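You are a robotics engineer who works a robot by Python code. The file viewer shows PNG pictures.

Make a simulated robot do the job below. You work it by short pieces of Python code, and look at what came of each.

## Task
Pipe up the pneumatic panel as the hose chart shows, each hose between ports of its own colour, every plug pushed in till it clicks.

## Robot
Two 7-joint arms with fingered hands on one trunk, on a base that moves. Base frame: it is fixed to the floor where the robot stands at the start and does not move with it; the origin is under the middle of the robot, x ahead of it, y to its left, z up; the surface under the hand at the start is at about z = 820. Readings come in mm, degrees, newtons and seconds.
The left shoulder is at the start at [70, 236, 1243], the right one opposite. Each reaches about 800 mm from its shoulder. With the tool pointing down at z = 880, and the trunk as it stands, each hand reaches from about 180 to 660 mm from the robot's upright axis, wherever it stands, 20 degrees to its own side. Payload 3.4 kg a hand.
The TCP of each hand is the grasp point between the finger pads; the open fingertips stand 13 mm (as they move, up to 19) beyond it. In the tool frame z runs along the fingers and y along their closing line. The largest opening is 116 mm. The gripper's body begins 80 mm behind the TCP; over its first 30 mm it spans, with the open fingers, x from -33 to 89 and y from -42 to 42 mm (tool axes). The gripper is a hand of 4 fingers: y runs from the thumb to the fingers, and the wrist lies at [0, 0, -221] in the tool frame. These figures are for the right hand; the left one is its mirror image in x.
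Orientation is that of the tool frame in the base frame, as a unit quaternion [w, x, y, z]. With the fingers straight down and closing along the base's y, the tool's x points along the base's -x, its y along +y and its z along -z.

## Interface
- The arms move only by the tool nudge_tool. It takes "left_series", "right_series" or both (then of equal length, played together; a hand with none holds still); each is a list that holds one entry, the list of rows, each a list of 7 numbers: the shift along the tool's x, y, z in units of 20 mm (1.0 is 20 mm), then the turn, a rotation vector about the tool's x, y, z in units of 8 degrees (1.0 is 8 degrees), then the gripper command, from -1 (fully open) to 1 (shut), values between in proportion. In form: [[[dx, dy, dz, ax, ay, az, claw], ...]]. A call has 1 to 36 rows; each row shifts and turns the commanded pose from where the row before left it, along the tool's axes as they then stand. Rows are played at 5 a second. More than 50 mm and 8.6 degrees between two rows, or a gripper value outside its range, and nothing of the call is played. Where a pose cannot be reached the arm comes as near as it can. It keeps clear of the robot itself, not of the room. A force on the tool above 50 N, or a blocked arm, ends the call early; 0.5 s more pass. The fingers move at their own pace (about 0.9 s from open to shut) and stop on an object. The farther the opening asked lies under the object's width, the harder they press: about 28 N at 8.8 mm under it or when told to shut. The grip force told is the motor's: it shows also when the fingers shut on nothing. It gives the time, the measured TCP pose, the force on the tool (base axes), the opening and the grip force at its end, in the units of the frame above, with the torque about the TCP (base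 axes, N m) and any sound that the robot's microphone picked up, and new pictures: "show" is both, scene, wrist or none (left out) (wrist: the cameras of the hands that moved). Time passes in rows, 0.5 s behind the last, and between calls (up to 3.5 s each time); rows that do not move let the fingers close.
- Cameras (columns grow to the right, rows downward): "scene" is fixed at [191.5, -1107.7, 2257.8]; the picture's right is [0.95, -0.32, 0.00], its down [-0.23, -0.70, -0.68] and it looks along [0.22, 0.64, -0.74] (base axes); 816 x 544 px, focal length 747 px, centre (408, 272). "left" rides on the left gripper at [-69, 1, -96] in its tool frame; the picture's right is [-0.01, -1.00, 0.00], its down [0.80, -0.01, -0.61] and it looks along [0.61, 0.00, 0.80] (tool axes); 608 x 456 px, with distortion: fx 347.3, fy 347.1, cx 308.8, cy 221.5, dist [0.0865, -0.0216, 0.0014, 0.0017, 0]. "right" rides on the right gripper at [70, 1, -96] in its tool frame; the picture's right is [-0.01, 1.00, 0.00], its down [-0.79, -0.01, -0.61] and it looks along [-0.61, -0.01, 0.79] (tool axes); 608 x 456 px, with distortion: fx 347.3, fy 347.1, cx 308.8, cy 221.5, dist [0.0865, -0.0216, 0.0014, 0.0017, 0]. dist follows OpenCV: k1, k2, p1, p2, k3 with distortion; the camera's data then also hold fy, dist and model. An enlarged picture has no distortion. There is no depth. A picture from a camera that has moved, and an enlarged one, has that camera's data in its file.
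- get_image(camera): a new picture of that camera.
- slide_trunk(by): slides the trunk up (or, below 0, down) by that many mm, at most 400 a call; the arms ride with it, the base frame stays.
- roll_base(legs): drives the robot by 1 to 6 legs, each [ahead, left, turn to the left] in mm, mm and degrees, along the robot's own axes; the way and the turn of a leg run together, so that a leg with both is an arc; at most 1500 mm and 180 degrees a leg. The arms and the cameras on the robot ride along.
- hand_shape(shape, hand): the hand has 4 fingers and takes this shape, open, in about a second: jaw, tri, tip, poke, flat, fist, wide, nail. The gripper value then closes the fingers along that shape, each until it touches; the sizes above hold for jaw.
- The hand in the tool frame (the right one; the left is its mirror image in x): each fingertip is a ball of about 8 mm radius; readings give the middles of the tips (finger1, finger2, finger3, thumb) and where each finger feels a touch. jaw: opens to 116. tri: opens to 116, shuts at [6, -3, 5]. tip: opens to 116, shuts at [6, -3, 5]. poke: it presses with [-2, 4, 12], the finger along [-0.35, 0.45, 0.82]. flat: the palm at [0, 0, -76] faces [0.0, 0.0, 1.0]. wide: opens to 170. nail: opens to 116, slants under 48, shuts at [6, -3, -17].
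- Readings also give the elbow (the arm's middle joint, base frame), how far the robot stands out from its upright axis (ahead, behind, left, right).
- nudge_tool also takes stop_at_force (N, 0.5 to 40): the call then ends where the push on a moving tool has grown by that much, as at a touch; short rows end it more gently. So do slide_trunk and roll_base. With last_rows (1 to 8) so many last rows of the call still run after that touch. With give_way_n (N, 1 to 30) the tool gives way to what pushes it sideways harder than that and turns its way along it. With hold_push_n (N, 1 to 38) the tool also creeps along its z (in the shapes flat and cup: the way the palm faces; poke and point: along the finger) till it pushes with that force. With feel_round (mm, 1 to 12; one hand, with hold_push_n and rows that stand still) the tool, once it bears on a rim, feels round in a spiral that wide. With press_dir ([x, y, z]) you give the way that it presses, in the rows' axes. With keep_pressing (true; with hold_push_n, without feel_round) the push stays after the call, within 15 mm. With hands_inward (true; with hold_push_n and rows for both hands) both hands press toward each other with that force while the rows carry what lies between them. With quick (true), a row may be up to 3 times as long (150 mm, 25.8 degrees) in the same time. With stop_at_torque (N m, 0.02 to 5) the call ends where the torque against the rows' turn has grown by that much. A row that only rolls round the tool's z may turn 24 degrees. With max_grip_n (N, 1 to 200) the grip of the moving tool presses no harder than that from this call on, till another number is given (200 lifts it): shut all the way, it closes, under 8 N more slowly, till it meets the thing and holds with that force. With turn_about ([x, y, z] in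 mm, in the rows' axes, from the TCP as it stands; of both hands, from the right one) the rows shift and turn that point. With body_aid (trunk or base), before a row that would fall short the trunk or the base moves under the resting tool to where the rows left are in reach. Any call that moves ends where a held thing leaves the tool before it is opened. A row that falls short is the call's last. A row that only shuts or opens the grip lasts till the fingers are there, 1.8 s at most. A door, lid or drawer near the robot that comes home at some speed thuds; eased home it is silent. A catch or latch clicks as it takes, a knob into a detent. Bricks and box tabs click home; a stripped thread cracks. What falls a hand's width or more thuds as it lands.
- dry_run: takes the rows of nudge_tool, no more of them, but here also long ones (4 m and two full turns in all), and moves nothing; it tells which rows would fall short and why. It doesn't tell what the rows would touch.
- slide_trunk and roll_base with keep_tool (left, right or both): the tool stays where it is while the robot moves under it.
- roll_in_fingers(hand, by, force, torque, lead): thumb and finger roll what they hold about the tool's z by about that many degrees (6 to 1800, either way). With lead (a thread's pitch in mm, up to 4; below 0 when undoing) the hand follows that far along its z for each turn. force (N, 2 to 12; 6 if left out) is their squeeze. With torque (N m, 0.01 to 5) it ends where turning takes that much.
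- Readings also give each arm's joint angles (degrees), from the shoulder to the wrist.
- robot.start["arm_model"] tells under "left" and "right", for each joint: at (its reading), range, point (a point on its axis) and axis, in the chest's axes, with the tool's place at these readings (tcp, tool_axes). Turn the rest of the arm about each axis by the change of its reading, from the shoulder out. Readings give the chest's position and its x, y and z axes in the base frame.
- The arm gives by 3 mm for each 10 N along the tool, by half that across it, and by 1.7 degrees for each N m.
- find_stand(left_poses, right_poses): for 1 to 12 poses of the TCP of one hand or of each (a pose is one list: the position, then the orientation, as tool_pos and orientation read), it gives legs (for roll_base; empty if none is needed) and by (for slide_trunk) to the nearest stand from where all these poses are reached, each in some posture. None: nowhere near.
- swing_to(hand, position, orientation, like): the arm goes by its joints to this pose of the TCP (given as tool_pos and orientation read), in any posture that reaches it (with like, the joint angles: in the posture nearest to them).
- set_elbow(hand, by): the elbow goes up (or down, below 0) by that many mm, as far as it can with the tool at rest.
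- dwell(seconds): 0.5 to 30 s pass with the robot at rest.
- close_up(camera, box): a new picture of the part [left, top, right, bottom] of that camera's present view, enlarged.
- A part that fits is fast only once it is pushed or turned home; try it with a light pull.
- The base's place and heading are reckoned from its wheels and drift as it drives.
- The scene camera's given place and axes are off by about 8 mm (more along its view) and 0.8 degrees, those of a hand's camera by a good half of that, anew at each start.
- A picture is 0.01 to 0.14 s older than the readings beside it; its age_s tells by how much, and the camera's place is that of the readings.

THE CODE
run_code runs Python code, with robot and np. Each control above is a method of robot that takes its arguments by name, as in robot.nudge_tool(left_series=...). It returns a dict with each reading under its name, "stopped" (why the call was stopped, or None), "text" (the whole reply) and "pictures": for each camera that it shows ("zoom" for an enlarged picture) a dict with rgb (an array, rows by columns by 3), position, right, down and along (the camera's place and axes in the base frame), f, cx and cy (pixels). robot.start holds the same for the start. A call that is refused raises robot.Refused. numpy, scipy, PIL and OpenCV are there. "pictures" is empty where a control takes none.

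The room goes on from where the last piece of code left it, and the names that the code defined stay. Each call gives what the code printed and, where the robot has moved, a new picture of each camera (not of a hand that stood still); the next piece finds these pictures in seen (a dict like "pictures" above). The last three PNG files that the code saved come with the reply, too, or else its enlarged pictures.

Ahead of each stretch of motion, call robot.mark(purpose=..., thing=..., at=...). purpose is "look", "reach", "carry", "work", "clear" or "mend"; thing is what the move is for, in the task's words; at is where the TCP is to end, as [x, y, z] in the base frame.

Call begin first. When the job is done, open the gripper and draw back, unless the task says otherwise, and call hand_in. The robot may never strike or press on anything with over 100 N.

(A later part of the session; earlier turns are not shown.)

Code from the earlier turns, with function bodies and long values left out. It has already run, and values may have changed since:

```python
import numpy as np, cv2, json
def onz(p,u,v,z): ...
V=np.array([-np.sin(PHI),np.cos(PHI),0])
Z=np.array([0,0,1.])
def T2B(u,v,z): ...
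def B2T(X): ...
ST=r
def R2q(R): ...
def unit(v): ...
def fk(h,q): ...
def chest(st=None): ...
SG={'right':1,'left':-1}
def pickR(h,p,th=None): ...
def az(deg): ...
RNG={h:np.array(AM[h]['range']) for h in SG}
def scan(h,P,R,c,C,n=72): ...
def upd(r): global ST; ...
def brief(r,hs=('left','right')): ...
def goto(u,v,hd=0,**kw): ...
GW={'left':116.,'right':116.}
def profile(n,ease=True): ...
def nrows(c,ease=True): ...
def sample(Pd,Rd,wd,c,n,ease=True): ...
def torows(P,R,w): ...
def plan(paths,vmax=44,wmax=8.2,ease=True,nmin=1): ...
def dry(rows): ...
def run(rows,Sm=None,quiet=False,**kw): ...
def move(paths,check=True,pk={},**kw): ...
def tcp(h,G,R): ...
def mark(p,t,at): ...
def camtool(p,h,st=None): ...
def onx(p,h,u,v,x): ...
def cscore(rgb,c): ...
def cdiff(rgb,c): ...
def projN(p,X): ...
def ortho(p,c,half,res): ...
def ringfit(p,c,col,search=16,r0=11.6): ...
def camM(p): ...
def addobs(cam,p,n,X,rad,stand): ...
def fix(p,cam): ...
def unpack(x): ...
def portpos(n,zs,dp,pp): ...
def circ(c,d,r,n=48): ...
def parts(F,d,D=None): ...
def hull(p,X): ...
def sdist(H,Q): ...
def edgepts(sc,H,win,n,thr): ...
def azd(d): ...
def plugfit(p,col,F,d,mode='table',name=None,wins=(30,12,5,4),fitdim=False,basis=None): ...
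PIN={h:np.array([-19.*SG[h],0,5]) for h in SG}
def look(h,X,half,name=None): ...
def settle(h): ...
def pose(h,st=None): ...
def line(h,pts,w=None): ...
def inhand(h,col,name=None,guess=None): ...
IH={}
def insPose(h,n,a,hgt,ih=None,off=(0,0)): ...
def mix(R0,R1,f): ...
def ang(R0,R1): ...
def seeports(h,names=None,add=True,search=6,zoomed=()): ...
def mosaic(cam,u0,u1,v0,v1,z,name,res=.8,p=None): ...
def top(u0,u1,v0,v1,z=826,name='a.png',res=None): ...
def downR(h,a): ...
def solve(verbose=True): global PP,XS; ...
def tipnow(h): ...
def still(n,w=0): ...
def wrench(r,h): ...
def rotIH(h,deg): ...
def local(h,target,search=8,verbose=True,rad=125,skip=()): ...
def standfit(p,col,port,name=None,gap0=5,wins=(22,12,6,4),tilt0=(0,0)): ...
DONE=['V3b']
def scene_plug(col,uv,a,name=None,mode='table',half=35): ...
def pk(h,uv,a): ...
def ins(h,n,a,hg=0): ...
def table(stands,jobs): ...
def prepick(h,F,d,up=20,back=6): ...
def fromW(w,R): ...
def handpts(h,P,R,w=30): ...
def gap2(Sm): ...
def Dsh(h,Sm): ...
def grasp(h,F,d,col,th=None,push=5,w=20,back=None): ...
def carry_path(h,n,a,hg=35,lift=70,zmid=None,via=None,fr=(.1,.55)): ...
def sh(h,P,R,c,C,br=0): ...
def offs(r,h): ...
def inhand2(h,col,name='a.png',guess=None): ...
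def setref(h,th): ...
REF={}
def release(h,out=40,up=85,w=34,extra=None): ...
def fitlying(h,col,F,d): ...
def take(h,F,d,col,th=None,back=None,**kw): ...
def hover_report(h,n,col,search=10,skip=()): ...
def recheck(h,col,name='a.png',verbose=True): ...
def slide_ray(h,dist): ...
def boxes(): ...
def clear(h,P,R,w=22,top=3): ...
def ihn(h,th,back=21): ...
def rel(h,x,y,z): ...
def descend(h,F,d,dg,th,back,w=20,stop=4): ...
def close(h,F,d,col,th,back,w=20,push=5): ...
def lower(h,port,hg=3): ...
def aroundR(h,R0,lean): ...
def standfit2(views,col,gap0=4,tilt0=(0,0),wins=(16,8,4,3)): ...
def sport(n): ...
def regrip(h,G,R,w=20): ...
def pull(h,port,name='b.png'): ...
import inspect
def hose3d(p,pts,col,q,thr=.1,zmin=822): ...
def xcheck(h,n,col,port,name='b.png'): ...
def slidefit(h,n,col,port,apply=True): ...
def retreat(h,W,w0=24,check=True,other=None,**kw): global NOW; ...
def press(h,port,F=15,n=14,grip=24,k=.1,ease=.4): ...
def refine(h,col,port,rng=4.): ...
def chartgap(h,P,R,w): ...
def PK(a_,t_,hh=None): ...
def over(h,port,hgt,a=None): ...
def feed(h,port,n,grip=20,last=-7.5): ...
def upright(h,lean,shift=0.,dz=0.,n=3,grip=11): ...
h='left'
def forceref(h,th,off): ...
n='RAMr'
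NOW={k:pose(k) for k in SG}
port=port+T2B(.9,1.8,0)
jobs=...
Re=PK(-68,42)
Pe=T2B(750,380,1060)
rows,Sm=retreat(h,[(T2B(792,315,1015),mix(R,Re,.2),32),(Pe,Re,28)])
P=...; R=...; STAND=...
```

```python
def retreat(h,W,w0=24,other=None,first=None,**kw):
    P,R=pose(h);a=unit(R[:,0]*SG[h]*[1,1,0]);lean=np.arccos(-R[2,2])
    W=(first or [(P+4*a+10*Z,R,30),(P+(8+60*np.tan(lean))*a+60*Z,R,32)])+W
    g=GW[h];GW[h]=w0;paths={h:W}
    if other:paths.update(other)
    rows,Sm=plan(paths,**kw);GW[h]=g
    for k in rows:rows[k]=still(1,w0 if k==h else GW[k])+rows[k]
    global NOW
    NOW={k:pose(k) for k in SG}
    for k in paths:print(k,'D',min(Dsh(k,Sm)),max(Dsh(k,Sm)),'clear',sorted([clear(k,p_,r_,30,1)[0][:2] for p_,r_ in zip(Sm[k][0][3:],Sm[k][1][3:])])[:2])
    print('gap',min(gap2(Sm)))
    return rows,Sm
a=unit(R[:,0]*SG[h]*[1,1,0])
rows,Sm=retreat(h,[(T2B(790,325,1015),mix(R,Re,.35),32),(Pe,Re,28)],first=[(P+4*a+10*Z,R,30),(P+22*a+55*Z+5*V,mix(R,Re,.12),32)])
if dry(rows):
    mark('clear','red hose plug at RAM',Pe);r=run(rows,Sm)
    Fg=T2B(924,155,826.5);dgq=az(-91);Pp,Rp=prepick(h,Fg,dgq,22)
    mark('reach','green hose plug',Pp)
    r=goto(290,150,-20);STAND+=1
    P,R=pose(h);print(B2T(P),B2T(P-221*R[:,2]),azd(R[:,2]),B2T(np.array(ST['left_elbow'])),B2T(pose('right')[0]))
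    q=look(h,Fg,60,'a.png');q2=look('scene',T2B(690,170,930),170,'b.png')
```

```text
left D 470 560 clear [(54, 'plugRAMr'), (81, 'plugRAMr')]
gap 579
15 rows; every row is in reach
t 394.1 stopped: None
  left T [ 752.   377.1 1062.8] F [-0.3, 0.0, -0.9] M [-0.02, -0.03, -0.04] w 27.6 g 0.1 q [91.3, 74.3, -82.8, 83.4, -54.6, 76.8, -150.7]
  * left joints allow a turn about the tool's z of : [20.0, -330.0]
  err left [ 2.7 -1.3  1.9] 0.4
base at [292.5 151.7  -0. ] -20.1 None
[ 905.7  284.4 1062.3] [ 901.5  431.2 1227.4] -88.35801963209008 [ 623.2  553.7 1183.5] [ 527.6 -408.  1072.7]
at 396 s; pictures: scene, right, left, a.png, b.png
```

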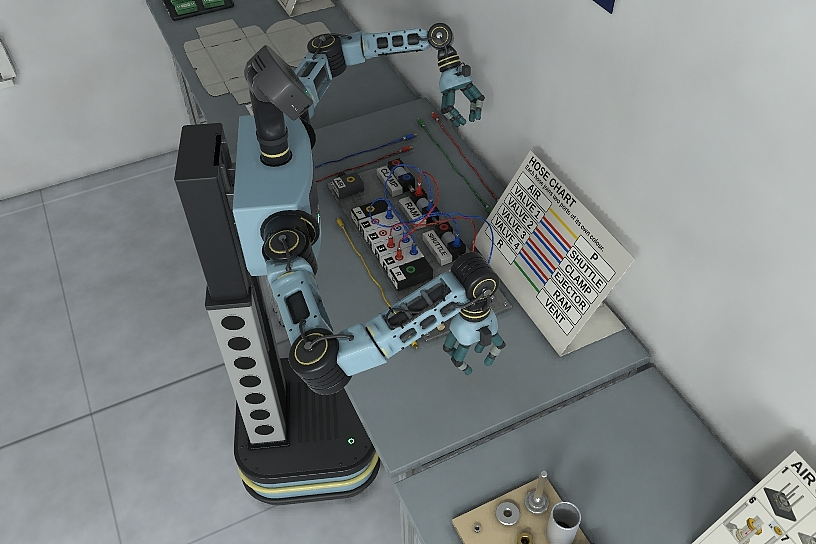

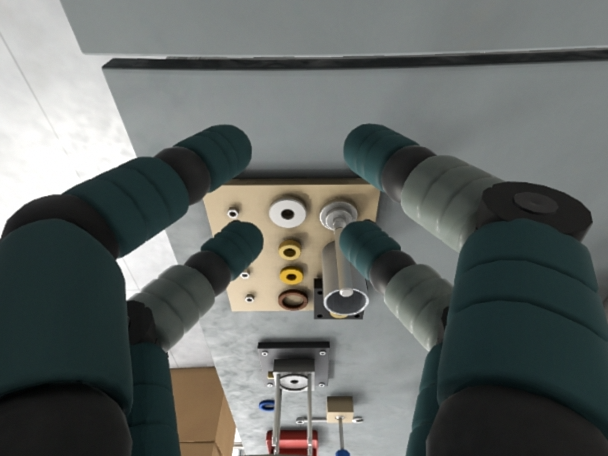

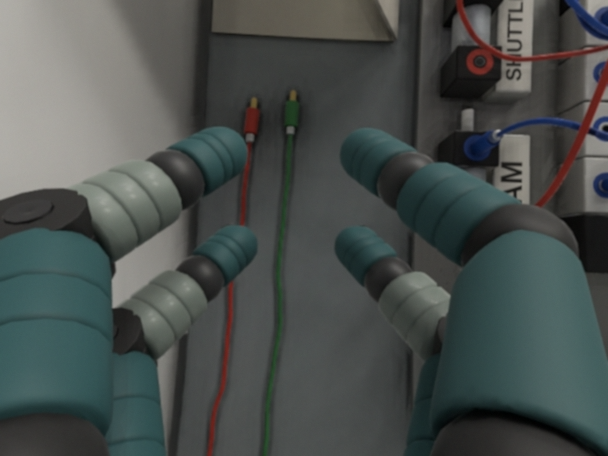

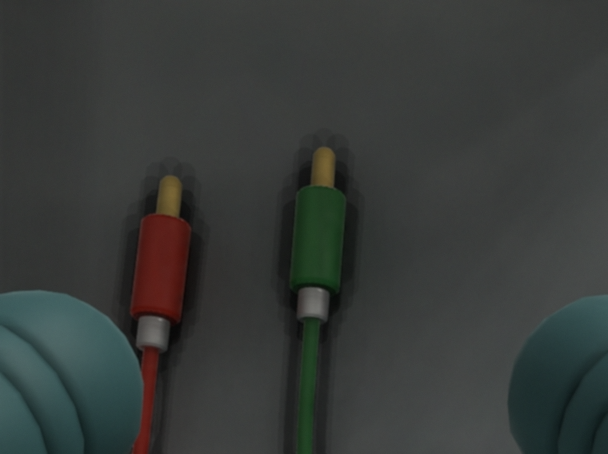

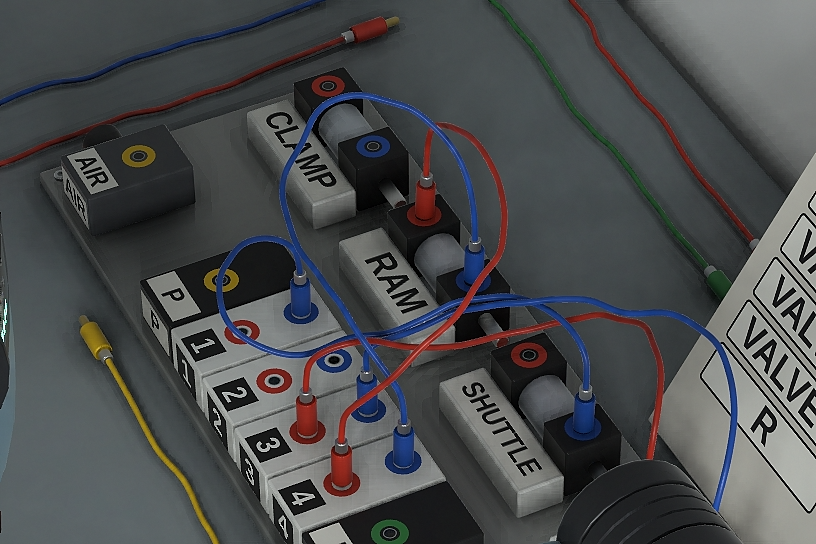

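```python
Fg,dG,n_=plugfit(q,'g',onz(q,321,190,826.5),unit(onz(q,321,190,826.5)-onz(q,315,290,826.5)),'table',None,wins=(12,6,4));print(B2T(Fg),azd(dG),n_)
Fr2,dR2,n_=plugfit(q,'r',onz(q,167,218,826.5),unit(onz(q,167,218,826.5)-onz(q,156,320,826.5)),'table',None,wins=(12,6,4));print(B2T(Fr2),azd(dR2),n_)
pl_=fix(robot.get_image(camera='left')['pictures']['left'],'left');print('back edge',B2T(onz(pl_,207,60,820)),B2T(onz(pl_,180,380,820)),'chart',B2T(onz(pl_,300,38,822)))
F,d=Fg,dG;dg=az(-79);th=np.radians(75)
def pluggap(h,P,R,w,F_,d_):
    X,rad=handpts(h,P,R,w);out=[]
    for s0,s1,rr,zz in((0,26,6.5,0),(26,34,4.2,0),(34,200,2,-4)):
        t=np.clip((F_-X)@d_,s0,s1);out.append(round(float((np.linalg.norm(X-(F_-t[:,None]*d_+zz*Z),axis=1)-rad-rr).min()),1))
    return out
for a_ in(-90,-84,-79,-74):
    R=PK(a_,75);G=F-20*d;G[2]=827.5;print(a_,pluggap(h,tcp(h,G,R),R,19,Fr2,dR2),clear(h,tcp(h,G,R),R,19,2))
Rp=pickR(h,dg,th);Pp=tcp(h,F-20*d-6*dg+24*Z,Rp)
W=[(T2B(912,215,935),PK(-81,66),26),(Pp,Rp,24)]
rows,Sm=plan({h:W});print(Dsh(h,Sm),sorted([clear(h,p_,r_,28,1)[0][:2] for p_,r_ in zip(*Sm[h][:2])])[:3])
if dry(rows):
    r=run(rows,Sm);F,d=fitlying(h,'g',F,d);print(B2T(np.array(ST['left_elbow'])))
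```

```text
[920.3 146.2 826.5] -91.95400007249393 (60, 33)
[960.3 155.2 826.5] -93.91486258779938 (88, 28)
back edge [1011.3  102.8  820. ] [1019.1  426.6  820. ] chart [915.1  76.  822. ]
-90 [-5.1, -5.1, -0.4] [(43, 'wall', 0), (75, 'plate', 15)]
-84 [-1.8, -1.7, 0.4] [(46, 'wall', 0), (71, 'plate', 15)]
-79 [1.2, 0.7, 1.3] [(49, 'wall', 0), (59, 'CL', 52)]
-74 [4.1, 3.3, 3.3] [(42, 'CL', 52), (46, 'CLbarrel', 52)]
[473, 467, 462, 464, 471, 486, 500, 509] [(46, 'wall'), (47, 'wall'), (50, 'wall')]
7 rows; every row is in reach
t 398.5 stopped: None
  left T [918.5 175.3 873.2] F [-0.5, -0.4, -0.4] M [-0.04, 0.01, -0.03] w 25.0 g 0.0 q [17.7, 20.5, 8.9, 71.4, -90.2, 74.6, -172.4]
  * left hand out of reach, approached as far as the arm can : row 7 (row 7: joint 7 at its end (1 is at the shoulder); short by 4.0 mm and 1.0 degrees)
  * left joints allow a turn about the tool's z of : [0.0, -340.0]
  err left [-1.1  2.8  2.1] 0.6
  table [920.8 146.2 826.5] -92.8 (66, 29)
  free5 [921.4 142.8 822.1] -92.8 pitch 2.8 (91, 34)
  free  [921.4 142.9 822.2] -92.4 (87, 29)
[569.8 406.  943.7]
at 399 s; pictures: scene, left, a.png
```

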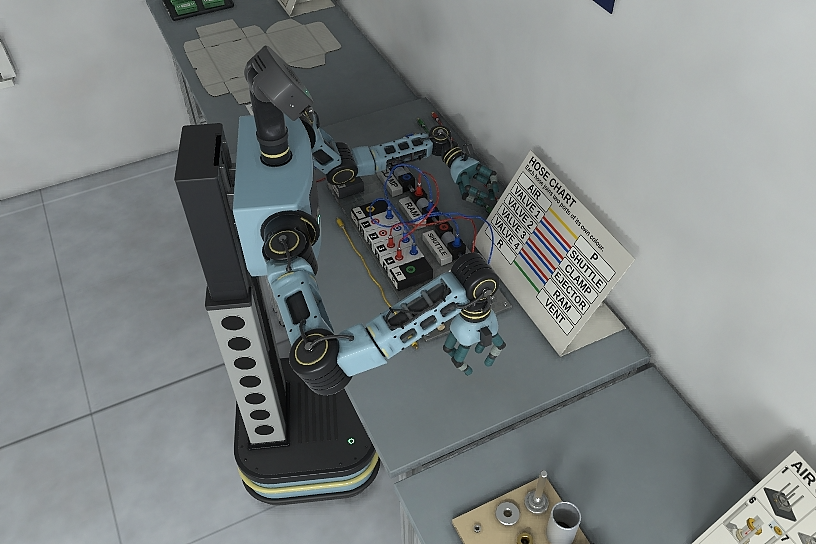

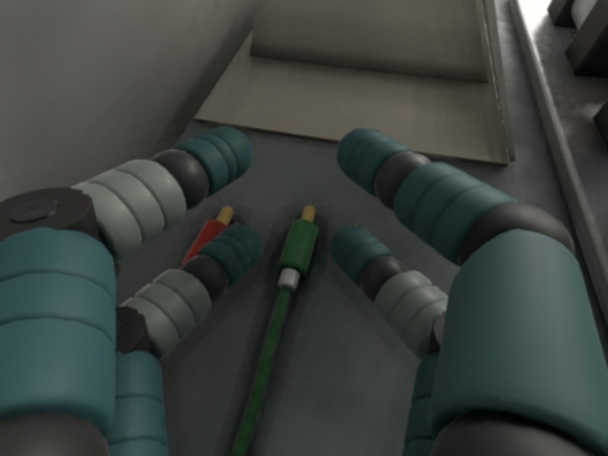

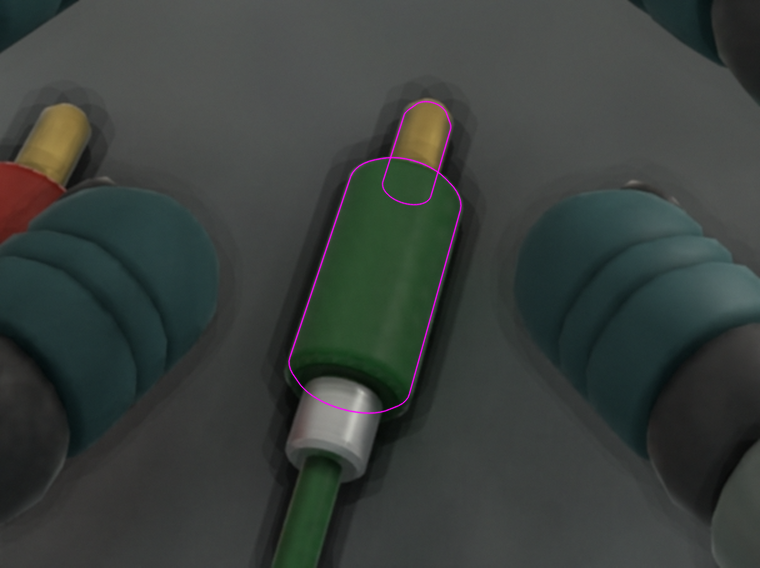

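```python
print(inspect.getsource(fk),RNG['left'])
c,C=chest()
def postures(h,P,R,sgn=None,zmin=1000):
    o,D=scan(h,P,R,c,C,72);sg=-SG[h]
    o=[x for x in o if (C.T@(x[2]-c))[1]*sg>200 and x[2][2]>zmin and (sgn is None or x[1][5]*sgn>0)]
    return o,D
G=F-20*d;G[2]=827.5
o,D=postures(h,tcp(h,G,Rp),Rp,-1,950)
for x in o[::2]:print('pick',int(x[0]),x[1].round(0),B2T(x[2]).round(0))
for Pq,Rq in((T2B(740,150,1100),PK(-72,72)),(T2B(780,200,1110),PK(-65,75))):
    o,D=postures(h,Pq,Rq,1);print(B2T(Pq),D)
    for x in o[::3]:print('   ',int(x[0]),x[1].round(0),B2T(x[2]).round(0))
```

```text
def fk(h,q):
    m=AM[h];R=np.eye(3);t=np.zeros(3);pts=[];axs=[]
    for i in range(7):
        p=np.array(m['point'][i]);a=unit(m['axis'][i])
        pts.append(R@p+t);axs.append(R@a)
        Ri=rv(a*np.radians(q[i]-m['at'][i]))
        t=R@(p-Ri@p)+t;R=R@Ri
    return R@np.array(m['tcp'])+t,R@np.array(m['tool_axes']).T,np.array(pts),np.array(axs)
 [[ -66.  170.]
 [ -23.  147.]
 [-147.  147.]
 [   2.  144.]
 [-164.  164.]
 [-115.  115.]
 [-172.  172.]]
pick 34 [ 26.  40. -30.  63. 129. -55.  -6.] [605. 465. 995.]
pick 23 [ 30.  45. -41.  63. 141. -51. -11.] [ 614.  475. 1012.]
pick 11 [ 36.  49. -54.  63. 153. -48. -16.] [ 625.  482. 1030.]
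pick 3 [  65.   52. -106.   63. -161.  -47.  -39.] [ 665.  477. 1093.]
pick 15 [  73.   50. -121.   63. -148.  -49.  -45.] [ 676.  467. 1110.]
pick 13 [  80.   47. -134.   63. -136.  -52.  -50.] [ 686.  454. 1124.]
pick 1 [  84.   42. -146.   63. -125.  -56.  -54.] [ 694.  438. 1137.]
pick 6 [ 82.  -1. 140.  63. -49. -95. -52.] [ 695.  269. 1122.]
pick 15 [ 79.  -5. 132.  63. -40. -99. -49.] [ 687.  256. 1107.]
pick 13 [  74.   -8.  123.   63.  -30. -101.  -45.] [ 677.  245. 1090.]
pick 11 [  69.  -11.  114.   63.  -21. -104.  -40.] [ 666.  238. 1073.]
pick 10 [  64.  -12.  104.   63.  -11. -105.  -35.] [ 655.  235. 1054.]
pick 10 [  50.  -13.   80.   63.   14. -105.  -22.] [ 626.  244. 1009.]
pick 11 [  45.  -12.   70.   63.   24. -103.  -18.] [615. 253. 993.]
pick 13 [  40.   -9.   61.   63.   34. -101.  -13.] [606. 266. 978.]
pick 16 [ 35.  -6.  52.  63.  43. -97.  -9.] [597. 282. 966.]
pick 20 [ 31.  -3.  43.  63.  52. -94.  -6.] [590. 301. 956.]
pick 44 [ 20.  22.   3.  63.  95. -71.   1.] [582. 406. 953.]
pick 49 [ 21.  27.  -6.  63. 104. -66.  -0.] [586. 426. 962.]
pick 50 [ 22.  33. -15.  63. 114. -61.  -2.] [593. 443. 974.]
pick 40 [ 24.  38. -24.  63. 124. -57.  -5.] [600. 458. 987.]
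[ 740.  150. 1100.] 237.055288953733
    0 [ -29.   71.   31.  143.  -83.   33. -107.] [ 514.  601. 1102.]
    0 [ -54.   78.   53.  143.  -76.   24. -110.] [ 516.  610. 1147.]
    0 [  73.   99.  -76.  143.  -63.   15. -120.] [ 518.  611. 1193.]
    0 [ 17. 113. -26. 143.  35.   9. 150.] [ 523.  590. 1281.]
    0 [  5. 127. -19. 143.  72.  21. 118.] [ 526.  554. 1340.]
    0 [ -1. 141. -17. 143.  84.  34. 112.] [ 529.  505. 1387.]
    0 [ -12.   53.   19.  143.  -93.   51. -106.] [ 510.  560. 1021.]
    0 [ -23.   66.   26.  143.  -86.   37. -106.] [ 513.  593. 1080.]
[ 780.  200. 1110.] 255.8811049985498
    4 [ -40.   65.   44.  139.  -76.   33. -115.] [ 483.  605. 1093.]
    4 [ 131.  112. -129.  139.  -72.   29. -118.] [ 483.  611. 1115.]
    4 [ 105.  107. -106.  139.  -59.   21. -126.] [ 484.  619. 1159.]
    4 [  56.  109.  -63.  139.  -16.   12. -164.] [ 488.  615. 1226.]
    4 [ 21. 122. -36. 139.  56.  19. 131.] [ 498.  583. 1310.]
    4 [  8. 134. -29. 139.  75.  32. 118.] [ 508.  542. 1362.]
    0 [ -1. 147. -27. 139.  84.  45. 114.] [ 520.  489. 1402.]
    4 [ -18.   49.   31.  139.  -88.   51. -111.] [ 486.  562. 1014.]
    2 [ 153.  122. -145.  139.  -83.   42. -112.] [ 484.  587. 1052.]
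at 399 s; pictures: none, as the robot has not moved
```

```python
def simswing(h,qa,qb,N=15):
    out=[]
    for f in np.linspace(0,1,N):
        p_,r_,pts,_=fk(h,np.array(qa)*(1-f)+np.array(qb)*f);Pw=c+C@p_;Rw=C@r_;X,rad=handpts(h,Pw,Rw,26)
        out.append((B2T(Pw).round(0).tolist(),clear(h,Pw,Rw,26,1)[0][:2],int((X[:,2]-rad).min())))
    return out
PA,RA=T2B(800,215,1120),PK(-68,70);PB,RB=T2B(870,215,1075),PK(-76,72)
oA,D=postures(h,PA,RA,1,1100);print(D)
for x in oA[::2]:print(' A',int(x[0]),x[1].round(0),B2T(x[2]).round(0))
oB,D=postures(h,PB,RB,-1,1100);print(D)
for x in oB[::2]:print(' B',int(x[0]),x[1].round(0),B2T(x[2]).round(0))
```

```text
290.5235849804708
 A 12 [ -40.   72.   49.  132.  -66.   40. -121.] [ 505.  608. 1119.]
 A 12 [ -53.   75.   60.  132.  -61.   36. -124.] [ 503.  612. 1140.]
 A 12 [ 109.  104. -104.  132.  -55.   33. -128.] [ 501.  615. 1162.]
 A 12 [  69.  104.  -68.  132.  -39.   26. -140.] [ 499.  615. 1205.]
 A 12 [  42.  110.  -45.  132.  -17.   22. -159.] [ 498.  608. 1248.]
 A 5 [ 21. 121. -31. 132.  23.  23. 167.] [ 500.  583. 1309.]
 A 12 [ 13. 129. -28. 132.  43.  27. 149.] [ 503.  559. 1344.]
 A 9 [  7. 138. -26. 132.  57.  34. 139.] [ 508.  529. 1376.]
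 A 0 [  1. 146. -26. 132.  68.  42. 132.] [ 514.  494. 1401.]
 A 2 [159.  -3. 145. 132.  94.  80. 125.] [ 551.  309. 1428.]
 A 6 [153. -11. 141. 132.  99.  89. 126.] [ 560.  269. 1413.]
389.23024451108995
 B 34 [  7.  73.  -3. 107. 130. -47.  32.] [ 563.  581. 1104.]
 B 22 [ 12.  81. -13. 107. 142. -41.  24.] [ 565.  589. 1140.]
 B 7 [ 88.  88. -95. 107. 156. -37.  14.] [ 569.  590. 1177.]
 B 10 [ -19.  116.   -3.  107. -154.  -38.  -24.] [ 585.  557. 1282.]
 B 22 [ -21.  124.   -7.  107. -140.  -42.  -34.] [ 592.  535. 1311.]
 B 14 [ -23.  132.  -11.  107. -128.  -48.  -42.] [ 599.  508. 1336.]
 B 6 [ -26.  141.  -15.  107. -118.  -54.  -47.] [ 607.  477. 1355.]
 B 0 [138.   5. 147. 107. -86. -88. -54.] [ 638.  316. 1366.]
 B 5 [133.  -2. 141. 107. -79. -95. -53.] [ 643.  282. 1351.]
 B 11 [ 128.   -8.  135.  107.  -73. -103.  -51.] [ 647.  251. 1331.]
at 399 s; pictures: none, as the robot has not moved
```

```python
qA=[109,104,-104,132,-55,33,-128]
PB,RB=T2B(850,215,1085),PK(-74,72);oB,D=postures(h,PB,RB,-1,1100);oB=[x for x in oB if x[1][4]>0]
for x in oB:print(' B',int(x[0]),x[1].round(0),B2T(x[2]).round(0))
for qB in([109,104,-104,132,125,-33,52],oB[min(3,len(oB)-1)][1]):
    print(np.round(qB));
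    for o_ in simswing(h,qA,qB,9):print('   ',o_)
W=[(T2B(905,205,960),PK(-78,66),26),(T2B(860,215,1070),PK(-72,66),26),(PA,RA,26)]
rows,Sm=plan({h:W});print(Dsh(h,Sm));dry(rows)
```

```text
B 29 [ -8.  74.  13. 114. 127. -43.  38.] [ 545.  591. 1107.]
 B 29 [-13.  78.  14. 114. 133. -40.  34.] [ 546.  595. 1126.]
 B 24 [-20.  82.  19. 114. 139. -38.  29.] [ 547.  598. 1145.]
 B 17 [-40.  86.  37. 114. 147. -35.  24.] [ 548.  600. 1165.]
 B 4 [ 140.   94. -143.  114.  147.  -35.   24.] [ 548.  600. 1165.]
 B 9 [ 57.  93. -62. 114. 155. -33.  18.] [ 549.  600. 1185.]
 B 0 [ 16.  96. -24. 114. 164. -32.  11.] [ 551.  598. 1204.]
[ 109  104 -104  132  125  -33   52]
    ([797.0, 215.0, 1117.0], (176, 'wall'), 1089)
    ([797.0, 202.0, 1168.0], (179, 'wall'), 1112)
    ([814.0, 208.0, 1207.0], (164, 'wall'), 1142)
    ([840.0, 225.0, 1226.0], (148, 'wall'), 1140)
    ([865.0, 243.0, 1219.0], (127, 'wall'), 1110)
    ([879.0, 254.0, 1192.0], (112, 'wall'), 1116)
    ([872.0, 252.0, 1156.0], (124, 'wall'), 1100)
    ([843.0, 237.0, 1127.0], (142, 'wall'), 1077)
    ([797.0, 215.0, 1117.0], (176, 'wall'), 1089)
[-40.  86.  37. 114. 147. -35.  24.]
    ([797.0, 215.0, 1117.0], (176, 'wall'), 1089)
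    ([808.0, 204.0, 1162.0], (168, 'wall'), 1109)
    ([835.0, 202.0, 1195.0], (144, 'wall'), 1132)
    ([872.0, 207.0, 1205.0], (117, 'wall'), 1139)
    ([905.0, 216.0, 1187.0], (87, 'wall'), 1095)
    ([921.0, 223.0, 1146.0], (70, 'wall'), 1084)
    ([912.0, 223.0, 1102.0], (82, 'wall'), 1052)
    ([883.0, 218.0, 1077.0], (95, 'wall'), 1032)
    ([850.0, 215.0, 1085.0], (119, 'wall'), 1057)
[506, 491, 463, 436, 407, 376, 339, 308, 290]
8 rows; every row is in reach
at 399 s; pictures: scene
```

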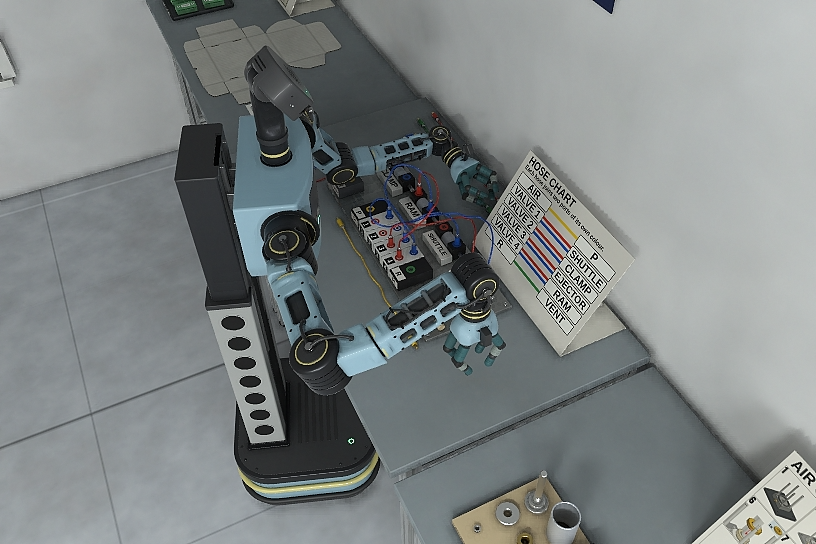

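```python
mark('mend','left wrist posture for the green hose plug',PA)
r=run(rows,Sm);qA=np.array(r['left_joint angles']);print(B2T(np.array(ST['left_elbow'])));c,C=chest()
oB,D=postures(h,PB,RB,-1,1060);oB=[x for x in oB if x[1][4]>0 and x[0]>15]
xb=min(oB,key=lambda x:np.abs(x[1][:4]-qA[:4]).sum());print(xb[1].round(0),B2T(xb[2]))
for o_ in simswing(h,qA,xb[1],9):print('   ',o_)
```

```text
t 400.8 stopped: None
  left T [ 798.1  215.5 1120.5] F [0.4, -0.1, 0.4] M [0.02, 0.02, 0.02] w 25.6 g 0.1 q [6.4, 32.2, 27.3, 132.6, -95.0, 82.5, -111.8]
  * left joints allow a turn about the tool's z of : [60.0, -290.0]
  err left [0.4 0.9 1. ] 0.2
[540.4 476.9 959.7]
[ -3.  65.  12. 114. 117. -50.  43.] [ 545.3  576.2 1070.4]
    ([795.0, 216.0, 1123.0], (178, 'wall'), 1096)
    ([753.0, 188.0, 1201.0], (209, 'wall'), 1145)
    ([741.0, 204.0, 1281.0], (193, 'wall'), 1140)
    ([776.0, 245.0, 1335.0], (166, 'wall'), 1135)
    ([847.0, 281.0, 1339.0], (129, 'wall'), 1129)
    ([917.0, 293.0, 1290.0], (76, 'wall'), 1123)
    ([948.0, 277.0, 1206.0], (48, 'wall'), 1116)
    ([923.0, 244.0, 1126.0], (66, 'wall'), 1070)
    ([850.0, 215.0, 1085.0], (119, 'wall'), 1057)
at 401 s; pictures: scene, left
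```

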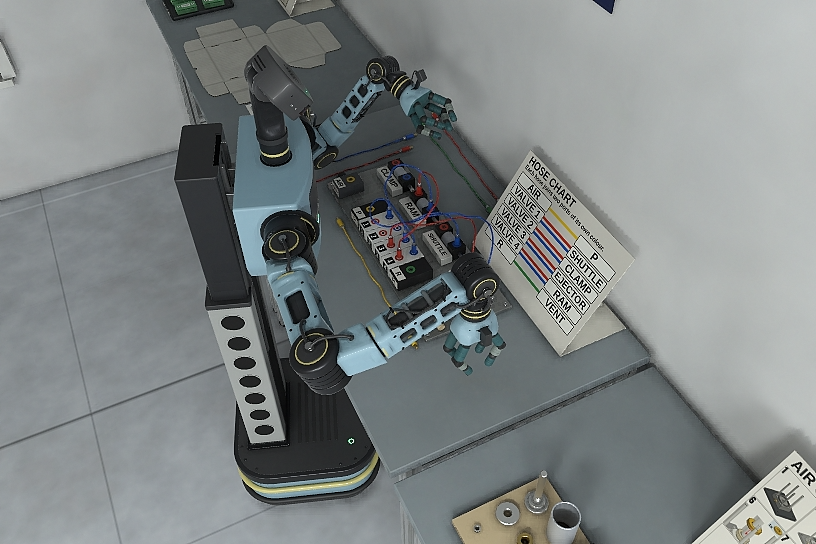

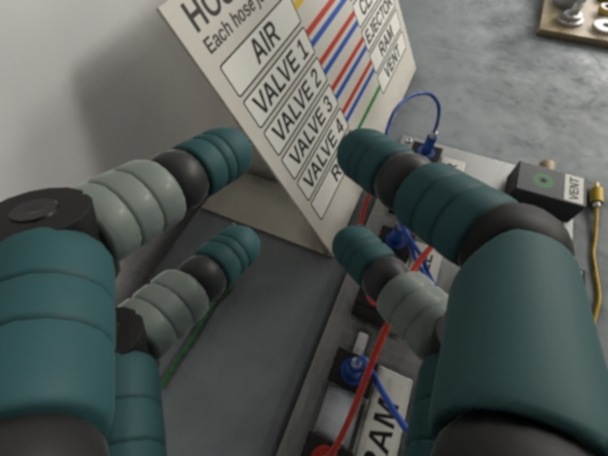

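```python
r=upd(robot.set_elbow(hand='left',by=150));qA=np.array(r['left_joint angles']);print(qA,B2T(np.array(ST['left_elbow'])),B2T(pose(h)[0]));c,C=chest()
PB,RB=T2B(840,215,1095),PK(-74,72)
oB,D=postures(h,PB,RB,-1,1060);oB=[x for x in oB if x[1][4]>0 and x[0]>15]
xb=min(oB,key=lambda x:np.abs(x[1][:4]-qA[:4]).sum());print(xb[1].round(0),B2T(xb[2]))
for o_ in simswing(h,qA,xb[1],9):print('   ',o_)
```

```text
[ -37.    70.3   48.3  132.5  -67.2   42.  -118.5] [ 503.9  608.4 1109.3] [ 800.3  215.7 1121.4]
[-33.  82.  34. 117. 139. -37.  32.] [ 540.5  603.  1148.3]
    ([795.0, 217.0, 1123.0], (178, 'wall'), 1095)
    ([789.0, 198.0, 1179.0], (183, 'wall'), 1122)
    ([812.0, 206.0, 1226.0], (156, 'wall'), 1139)
    ([854.0, 228.0, 1245.0], (135, 'wall'), 1135)
    ([897.0, 251.0, 1228.0], (95, 'wall'), 1109)
    ([923.0, 263.0, 1184.0], (69, 'wall'), 1104)
    ([920.0, 258.0, 1132.0], (76, 'wall'), 1076)
    ([888.0, 239.0, 1096.0], (95, 'wall'), 1048)
    ([840.0, 215.0, 1095.0], (129, 'wall'), 1067)
at 402 s; pictures: scene
```

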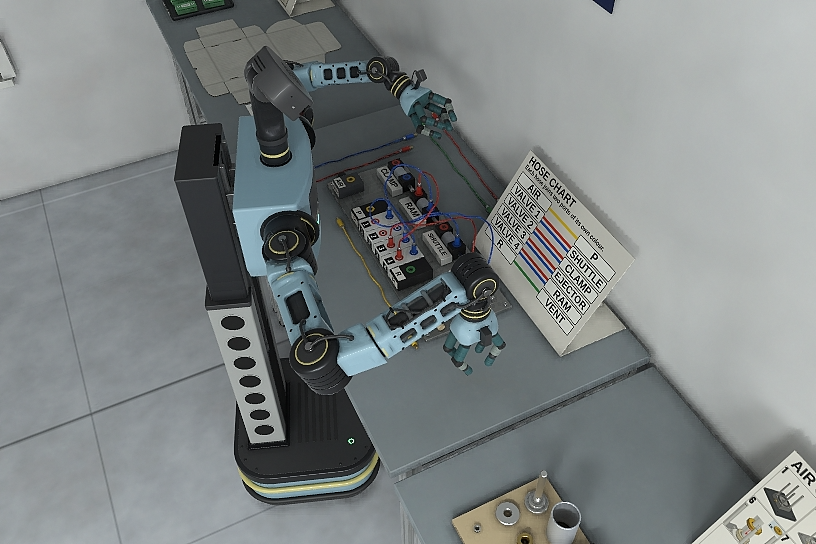

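```python
r=upd(robot.swing_to(hand='left',position=[float(x) for x in PB],orientation=[float(x) for x in R2q(RB)],like=[float(x) for x in xb[1]]));brief(r,['left']);print(B2T(np.array(ST['left_elbow'])))
F=T2B(920.8,145.5,826.5);d=az(-92.6);Pp=tcp(h,F-20*d-6*dg+24*Z,Rp)
W=[(T2B(905,200,960),PK(-78,72),25),(Pp,Rp,24)]
rows,Sm=plan({h:W},vmax=40);print(Dsh(h,Sm));dry(rows)
```

```text
t 406.4 stopped: None
  left T [ 840.4  215.1 1095.6] F [0.1, 1.1, -0.1] M [0.04, 0.04, 0.0] w 25.6 g 0.2 q [-31.7, 81.0, 33.0, 117.9, 136.6, -38.0, 33.3]
[ 541.2  602.3 1143. ]
[353, 366, 391, 416, 440, 463, 484, 501, 509]
8 rows; left hand would fall short: row 3, 4, 5, 6, 7, 8 (row 3: joint 1, 5 at its end (1 is at the shoulder); short by 31.0 mm and 1.0 degrees; another posture of the arm reaches the last pose; with body_aid the robot looks for a place from which the rows are in reach)
at 406 s; pictures: scene, left
```

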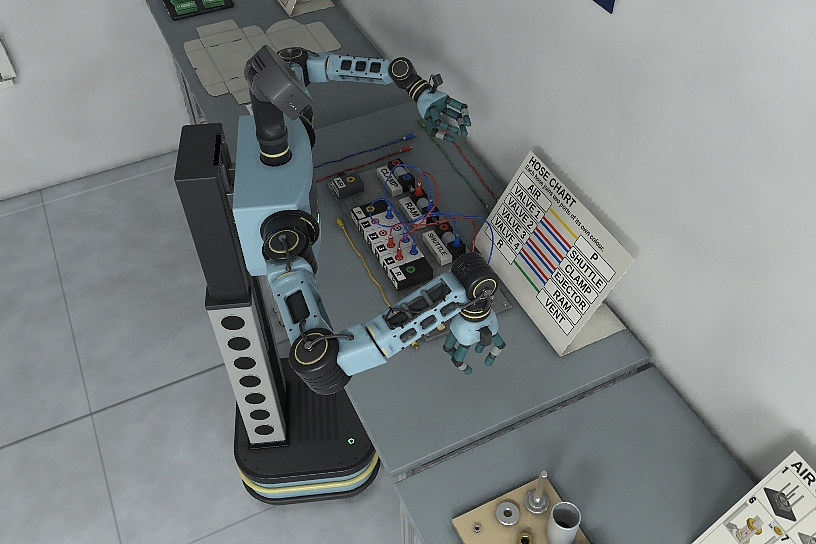

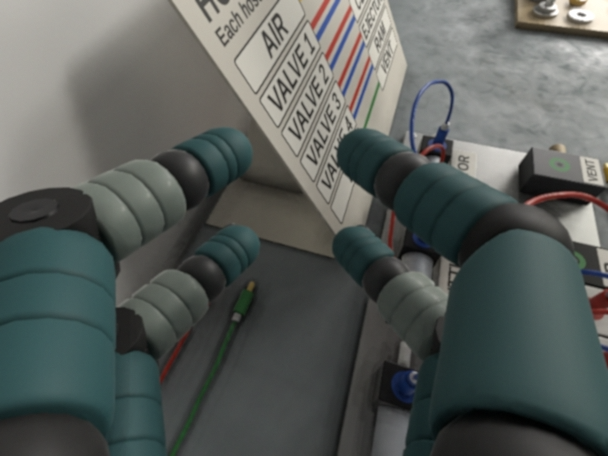

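```python
c,C=chest();qA=np.array(ST['left_joint angles'])
PB=Pp+45*Z-8*dg;RB=Rp
oB,D=postures(h,PB,RB,-1,1000);oB=[x for x in oB if x[1][4]>0 and x[1][1]>30]
for x in oB:print(int(x[0]),x[1].round(0),B2T(x[2]).round(0))
xb=min(oB,key=lambda x:abs(x[1][4]-138))
for o_ in simswing(h,qA,xb[1],9):print('   ',o_)
```

```text
34 [ 24.  50. -27.  77. 130. -52.   5.] [ 599.  503. 1019.]
28 [ 26.  53. -33.  77. 135. -50.   2.] [ 604.  509. 1030.]
22 [ 29.  55. -39.  77. 141. -48.  -1.] [ 609.  514. 1042.]
16 [ 33.  58. -47.  77. 147. -46.  -4.] [ 614.  518. 1054.]
10 [ 38.  60. -55.  77. 154. -45.  -8.] [ 620.  521. 1066.]
3 [ 44.  61. -63.  77. 161. -44. -12.] [ 625.  523. 1078.]
39 [ 22.  47. -22.  77. 124. -55.   7.] [ 595.  496. 1008.]
    ([837.0, 214.0, 1096.0], (133, 'wall'), 1068)
    ([862.0, 239.0, 1079.0], (110, 'wall'), 1051)
    ([881.0, 256.0, 1057.0], (92, 'wall'), 1029)
    ([896.0, 264.0, 1032.0], (78, 'wall'), 1004)
    ([907.0, 262.0, 1006.0], (67, 'wall'), 978)
    ([914.0, 252.0, 980.0], (58, 'wall'), 952)
    ([918.0, 233.0, 956.0], (52, 'wall'), 927)
    ([920.0, 208.0, 934.0], (49, 'wall'), 906)
    ([919.0, 179.0, 915.0], (48, 'wall'), 887)
at 406 s; pictures: none, as the robot has not moved
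```

```python
mark('reach','green hose plug',Pp)
r=upd(robot.swing_to(hand='left',position=[float(x) for x in PB],orientation=[float(x) for x in R2q(RB)],like=[float(x) for x in xb[1]]));brief(r,['left']);print(B2T(np.array(ST['left_elbow'])))
rows,Sm=plan({h:[(Pp,Rp,23)]},vmax=25)
if dry(rows):
    r=run(rows,Sm);print(B2T(np.array(ST['left_elbow'])));F,d=fitlying(h,'g',F,d)
    q=look('scene',T2B(760,400,900),150,'b.png')
```

```text
t 408.3 stopped: None
  left T [919.3 177.6 915.9] F [0.4, 0.1, 0.1] M [-0.02, -0.02, -0.01] w 25.6 g 0.1 q [26.0, 53.8, -33.8, 78.3, 136.7, -49.0, 1.5]
[ 607.6  515.3 1030.6]
2 rows; every row is in reach
t 409.8 stopped: None
  left T [919.7 172.1 870.1] F [0.0, -0.7, -0.4] M [0.02, -0.04, 0.0] w 23.1 g 0.1 q [25.3, 47.5, -33.9, 70.5, 135.4, -51.0, -4.6]
  * left joints allow a turn about the tool's z of : [170.0, -190.0]
  err left [-0.6 -0.7 -1.3] 0.2
[ 603.6  491.  1008.6]
  table [921.4 145.4 826.5] -92.9 (64, 28)
  free5 [922.  141.7 821.8] -92.8 pitch 3.2 (85, 34)
  free  [922.  141.7 821.6] -92.3 (87, 21)
at 410 s; pictures: scene, left, a.png, b.png
```

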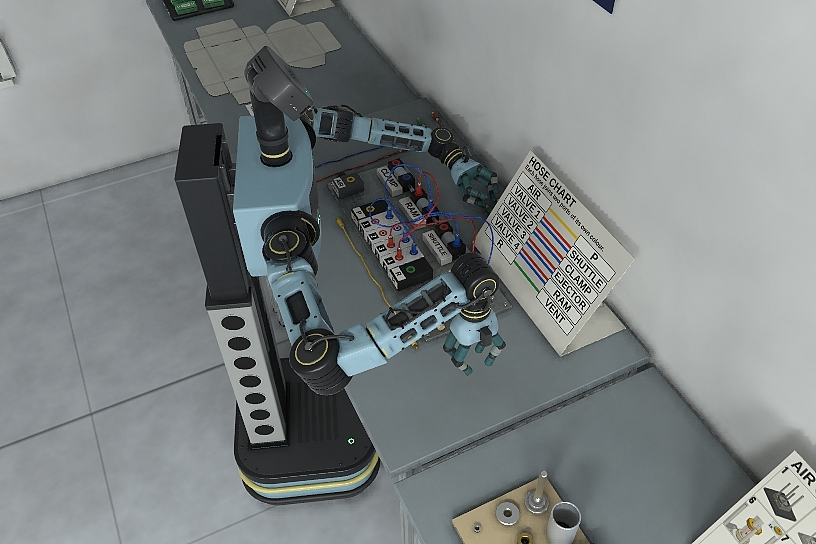

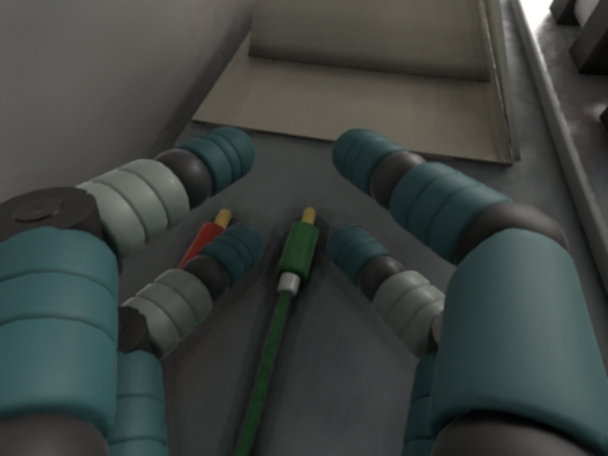

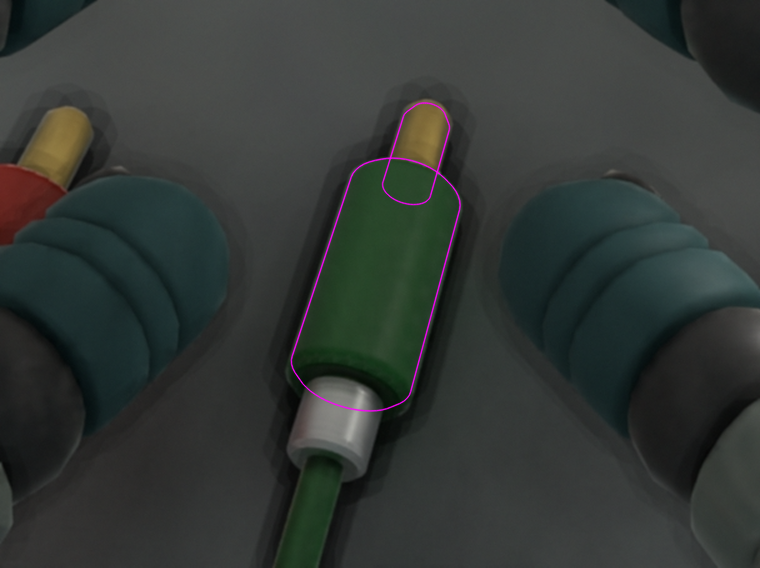

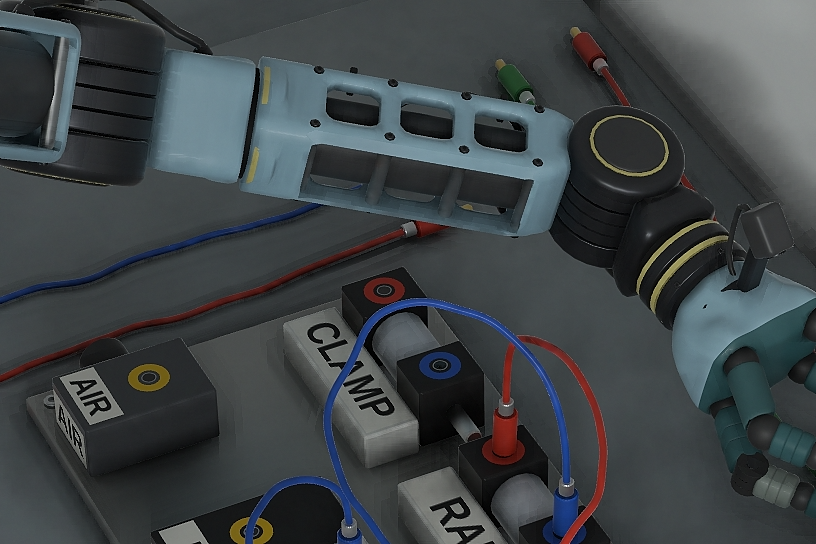

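```python
F=T2B(921.5,144.7,825.8);d=az(-92.7)
r=descend(h,F,d,dg,th,20,w=19);print(r['left_joint angles'],B2T(np.array(ST['left_elbow'])))
q=look(h,F-13*d,30);F2,d2,n_=plugfit(q,'g',F,d,'table','b.png',wins=(15,8,4));print('moved',B2T(F2-F),azd(d2))
if np.linalg.norm((F2-F)[:2])<4 and not r['stopped']:
    F=(F+F2)/2;r=close(h,F,d2,'g',th,20.3,w=19)
```

```text
pinch err [0.3 1.7 0.9] [-0.3, 0.1, 1.3] [-0.02, -0.01, 0.0] None None
[26.2, 44.2, -34.3, 65.7, 134.6, -52.0, -6.8] [ 607.   476.1 1003.2]
moved [-0.2  1.5  0. ] -93.3326737792879
t 413.4 stopped: None
  left T [923.4 166.2 846.5] F [0.0, 0.1, 5.8] M [0.01, -0.06, -0.02] w 1.2 g 11.6 q [26.3, 43.4, -34.1, 64.5, 134.5, -52.4, -7.8]
  * left_mean force : [0.29, 0.35, 3.05]
  * left_touch : [None, [19.9, 9.3, 6.4], [19.0, -6.5, 5.8], None]
  * right_mean force : [-0.3, -0.04, 0.11]
  * left joints allow a turn about the tool's z of : [170.0, -190.0]
  touch offset -0.4 -> axis offset -1.5 (toward camera +), z 6.1, sep 11.3
  pinch [922.2 166.4 826.2] behind by lying fit 21.0, above axis 0.4 [[-19.1, 6.1, 4.1], [19.6, 12.7, 4.4], [19.2, -10.0, 5.2], [-18.8, -4.4, 4.3]]
in hand F [15.9 -1.7 27.7] theta 79.6 yaw -6.4 pinch behind 23.0 off-axis [-1.  -0.8 -0.3] (40, 18)
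  ref [15.3 -1.7 27. ] theta 77.3 offset -1.2 behind 22.3
at 413 s; pictures: scene, left, b.png, a.png
```

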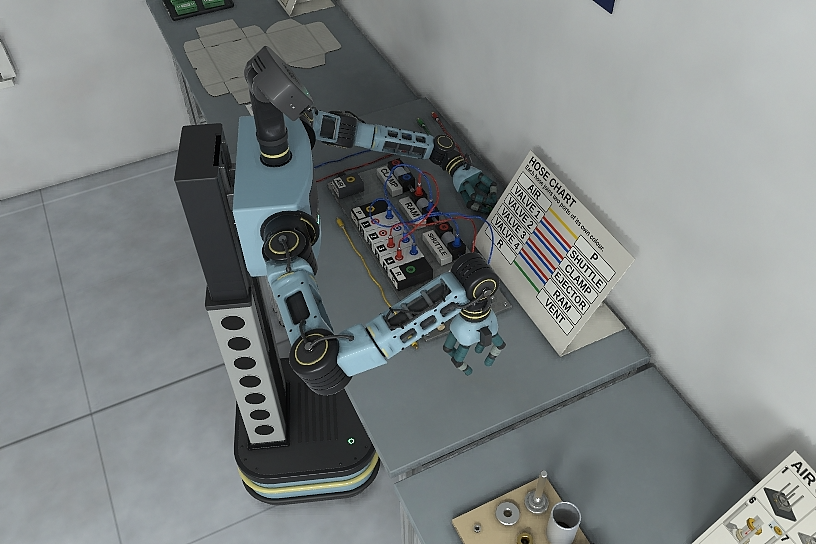

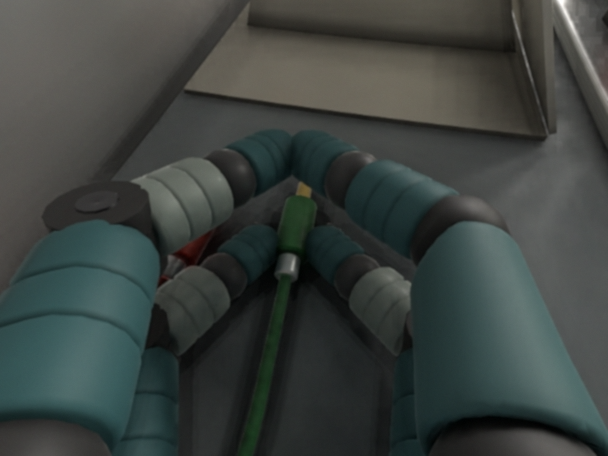

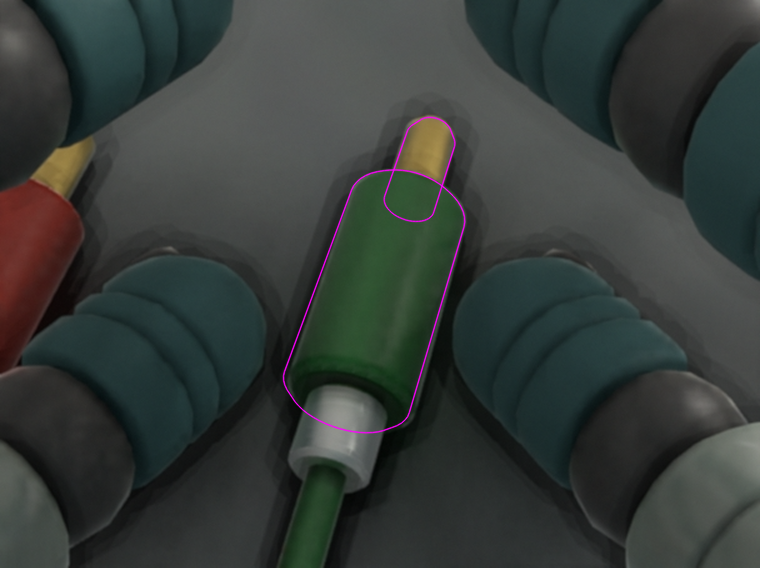

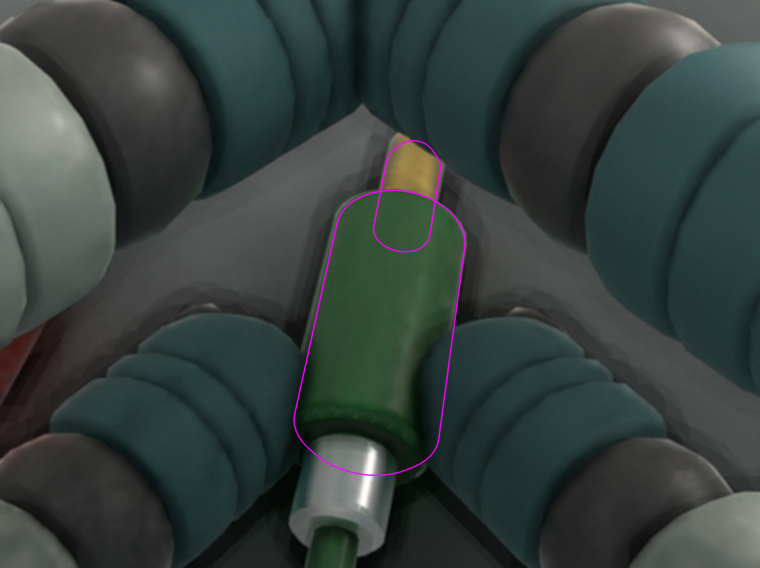

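```python
forceref(h,np.radians(75),-1.2);refit_flat(h,'g','a.png');REF[h]=IH[h];print(IH[h],(IH[h][0]-PIN[h])@IH[h][1])
P0,R0=pose(h)
W=[(P0+T2B(-3,10,55),R0),(T2B(912,215,990),PK(-79,74)),(T2B(905,300,1140),PK(-80,74)),(T2B(895,385,1280),PK(-82,75)),(T2B(850,415,1375),PK(-86,76)),(T2B(730,400,1385),PK(-95,76)),(T2B(601,364,1380),PK(-105,76))]
rows,Sm=plan({h:W},vmax=32);NOW={k:pose(k) for k in SG}
print(Dsh(h,Sm),sorted([clear(h,p_,r_,14,1)[0][:2] for p_,r_ in zip(*Sm[h][:2])])[:3],min(gap2(Sm)));ok=dry(rows)
```

```text
ref [14.7 -1.7 25.9] behind 21.4
  recheck: pitch 0.0 lateral 1.0 yaw -2.5 axial 0.6 41 20
(array([14.5, -1.7, 26.4]), array([-0.3, -0.2,  1. ])) 21.839481482114795
[522, 512, 497, 482, 470, 460, 454, 450, 449, 450, 454, 459, 467, 477, 489, 502, 515, 528, 538, 546, 545, 531, 515, 498, 480, 462, 444, 425, 410, 402] [(50, 'wall'), (51, 'wall'), (53, 'wall')] 637
29 rows; every row is in reach
at 413 s; pictures: scene, a.png
```

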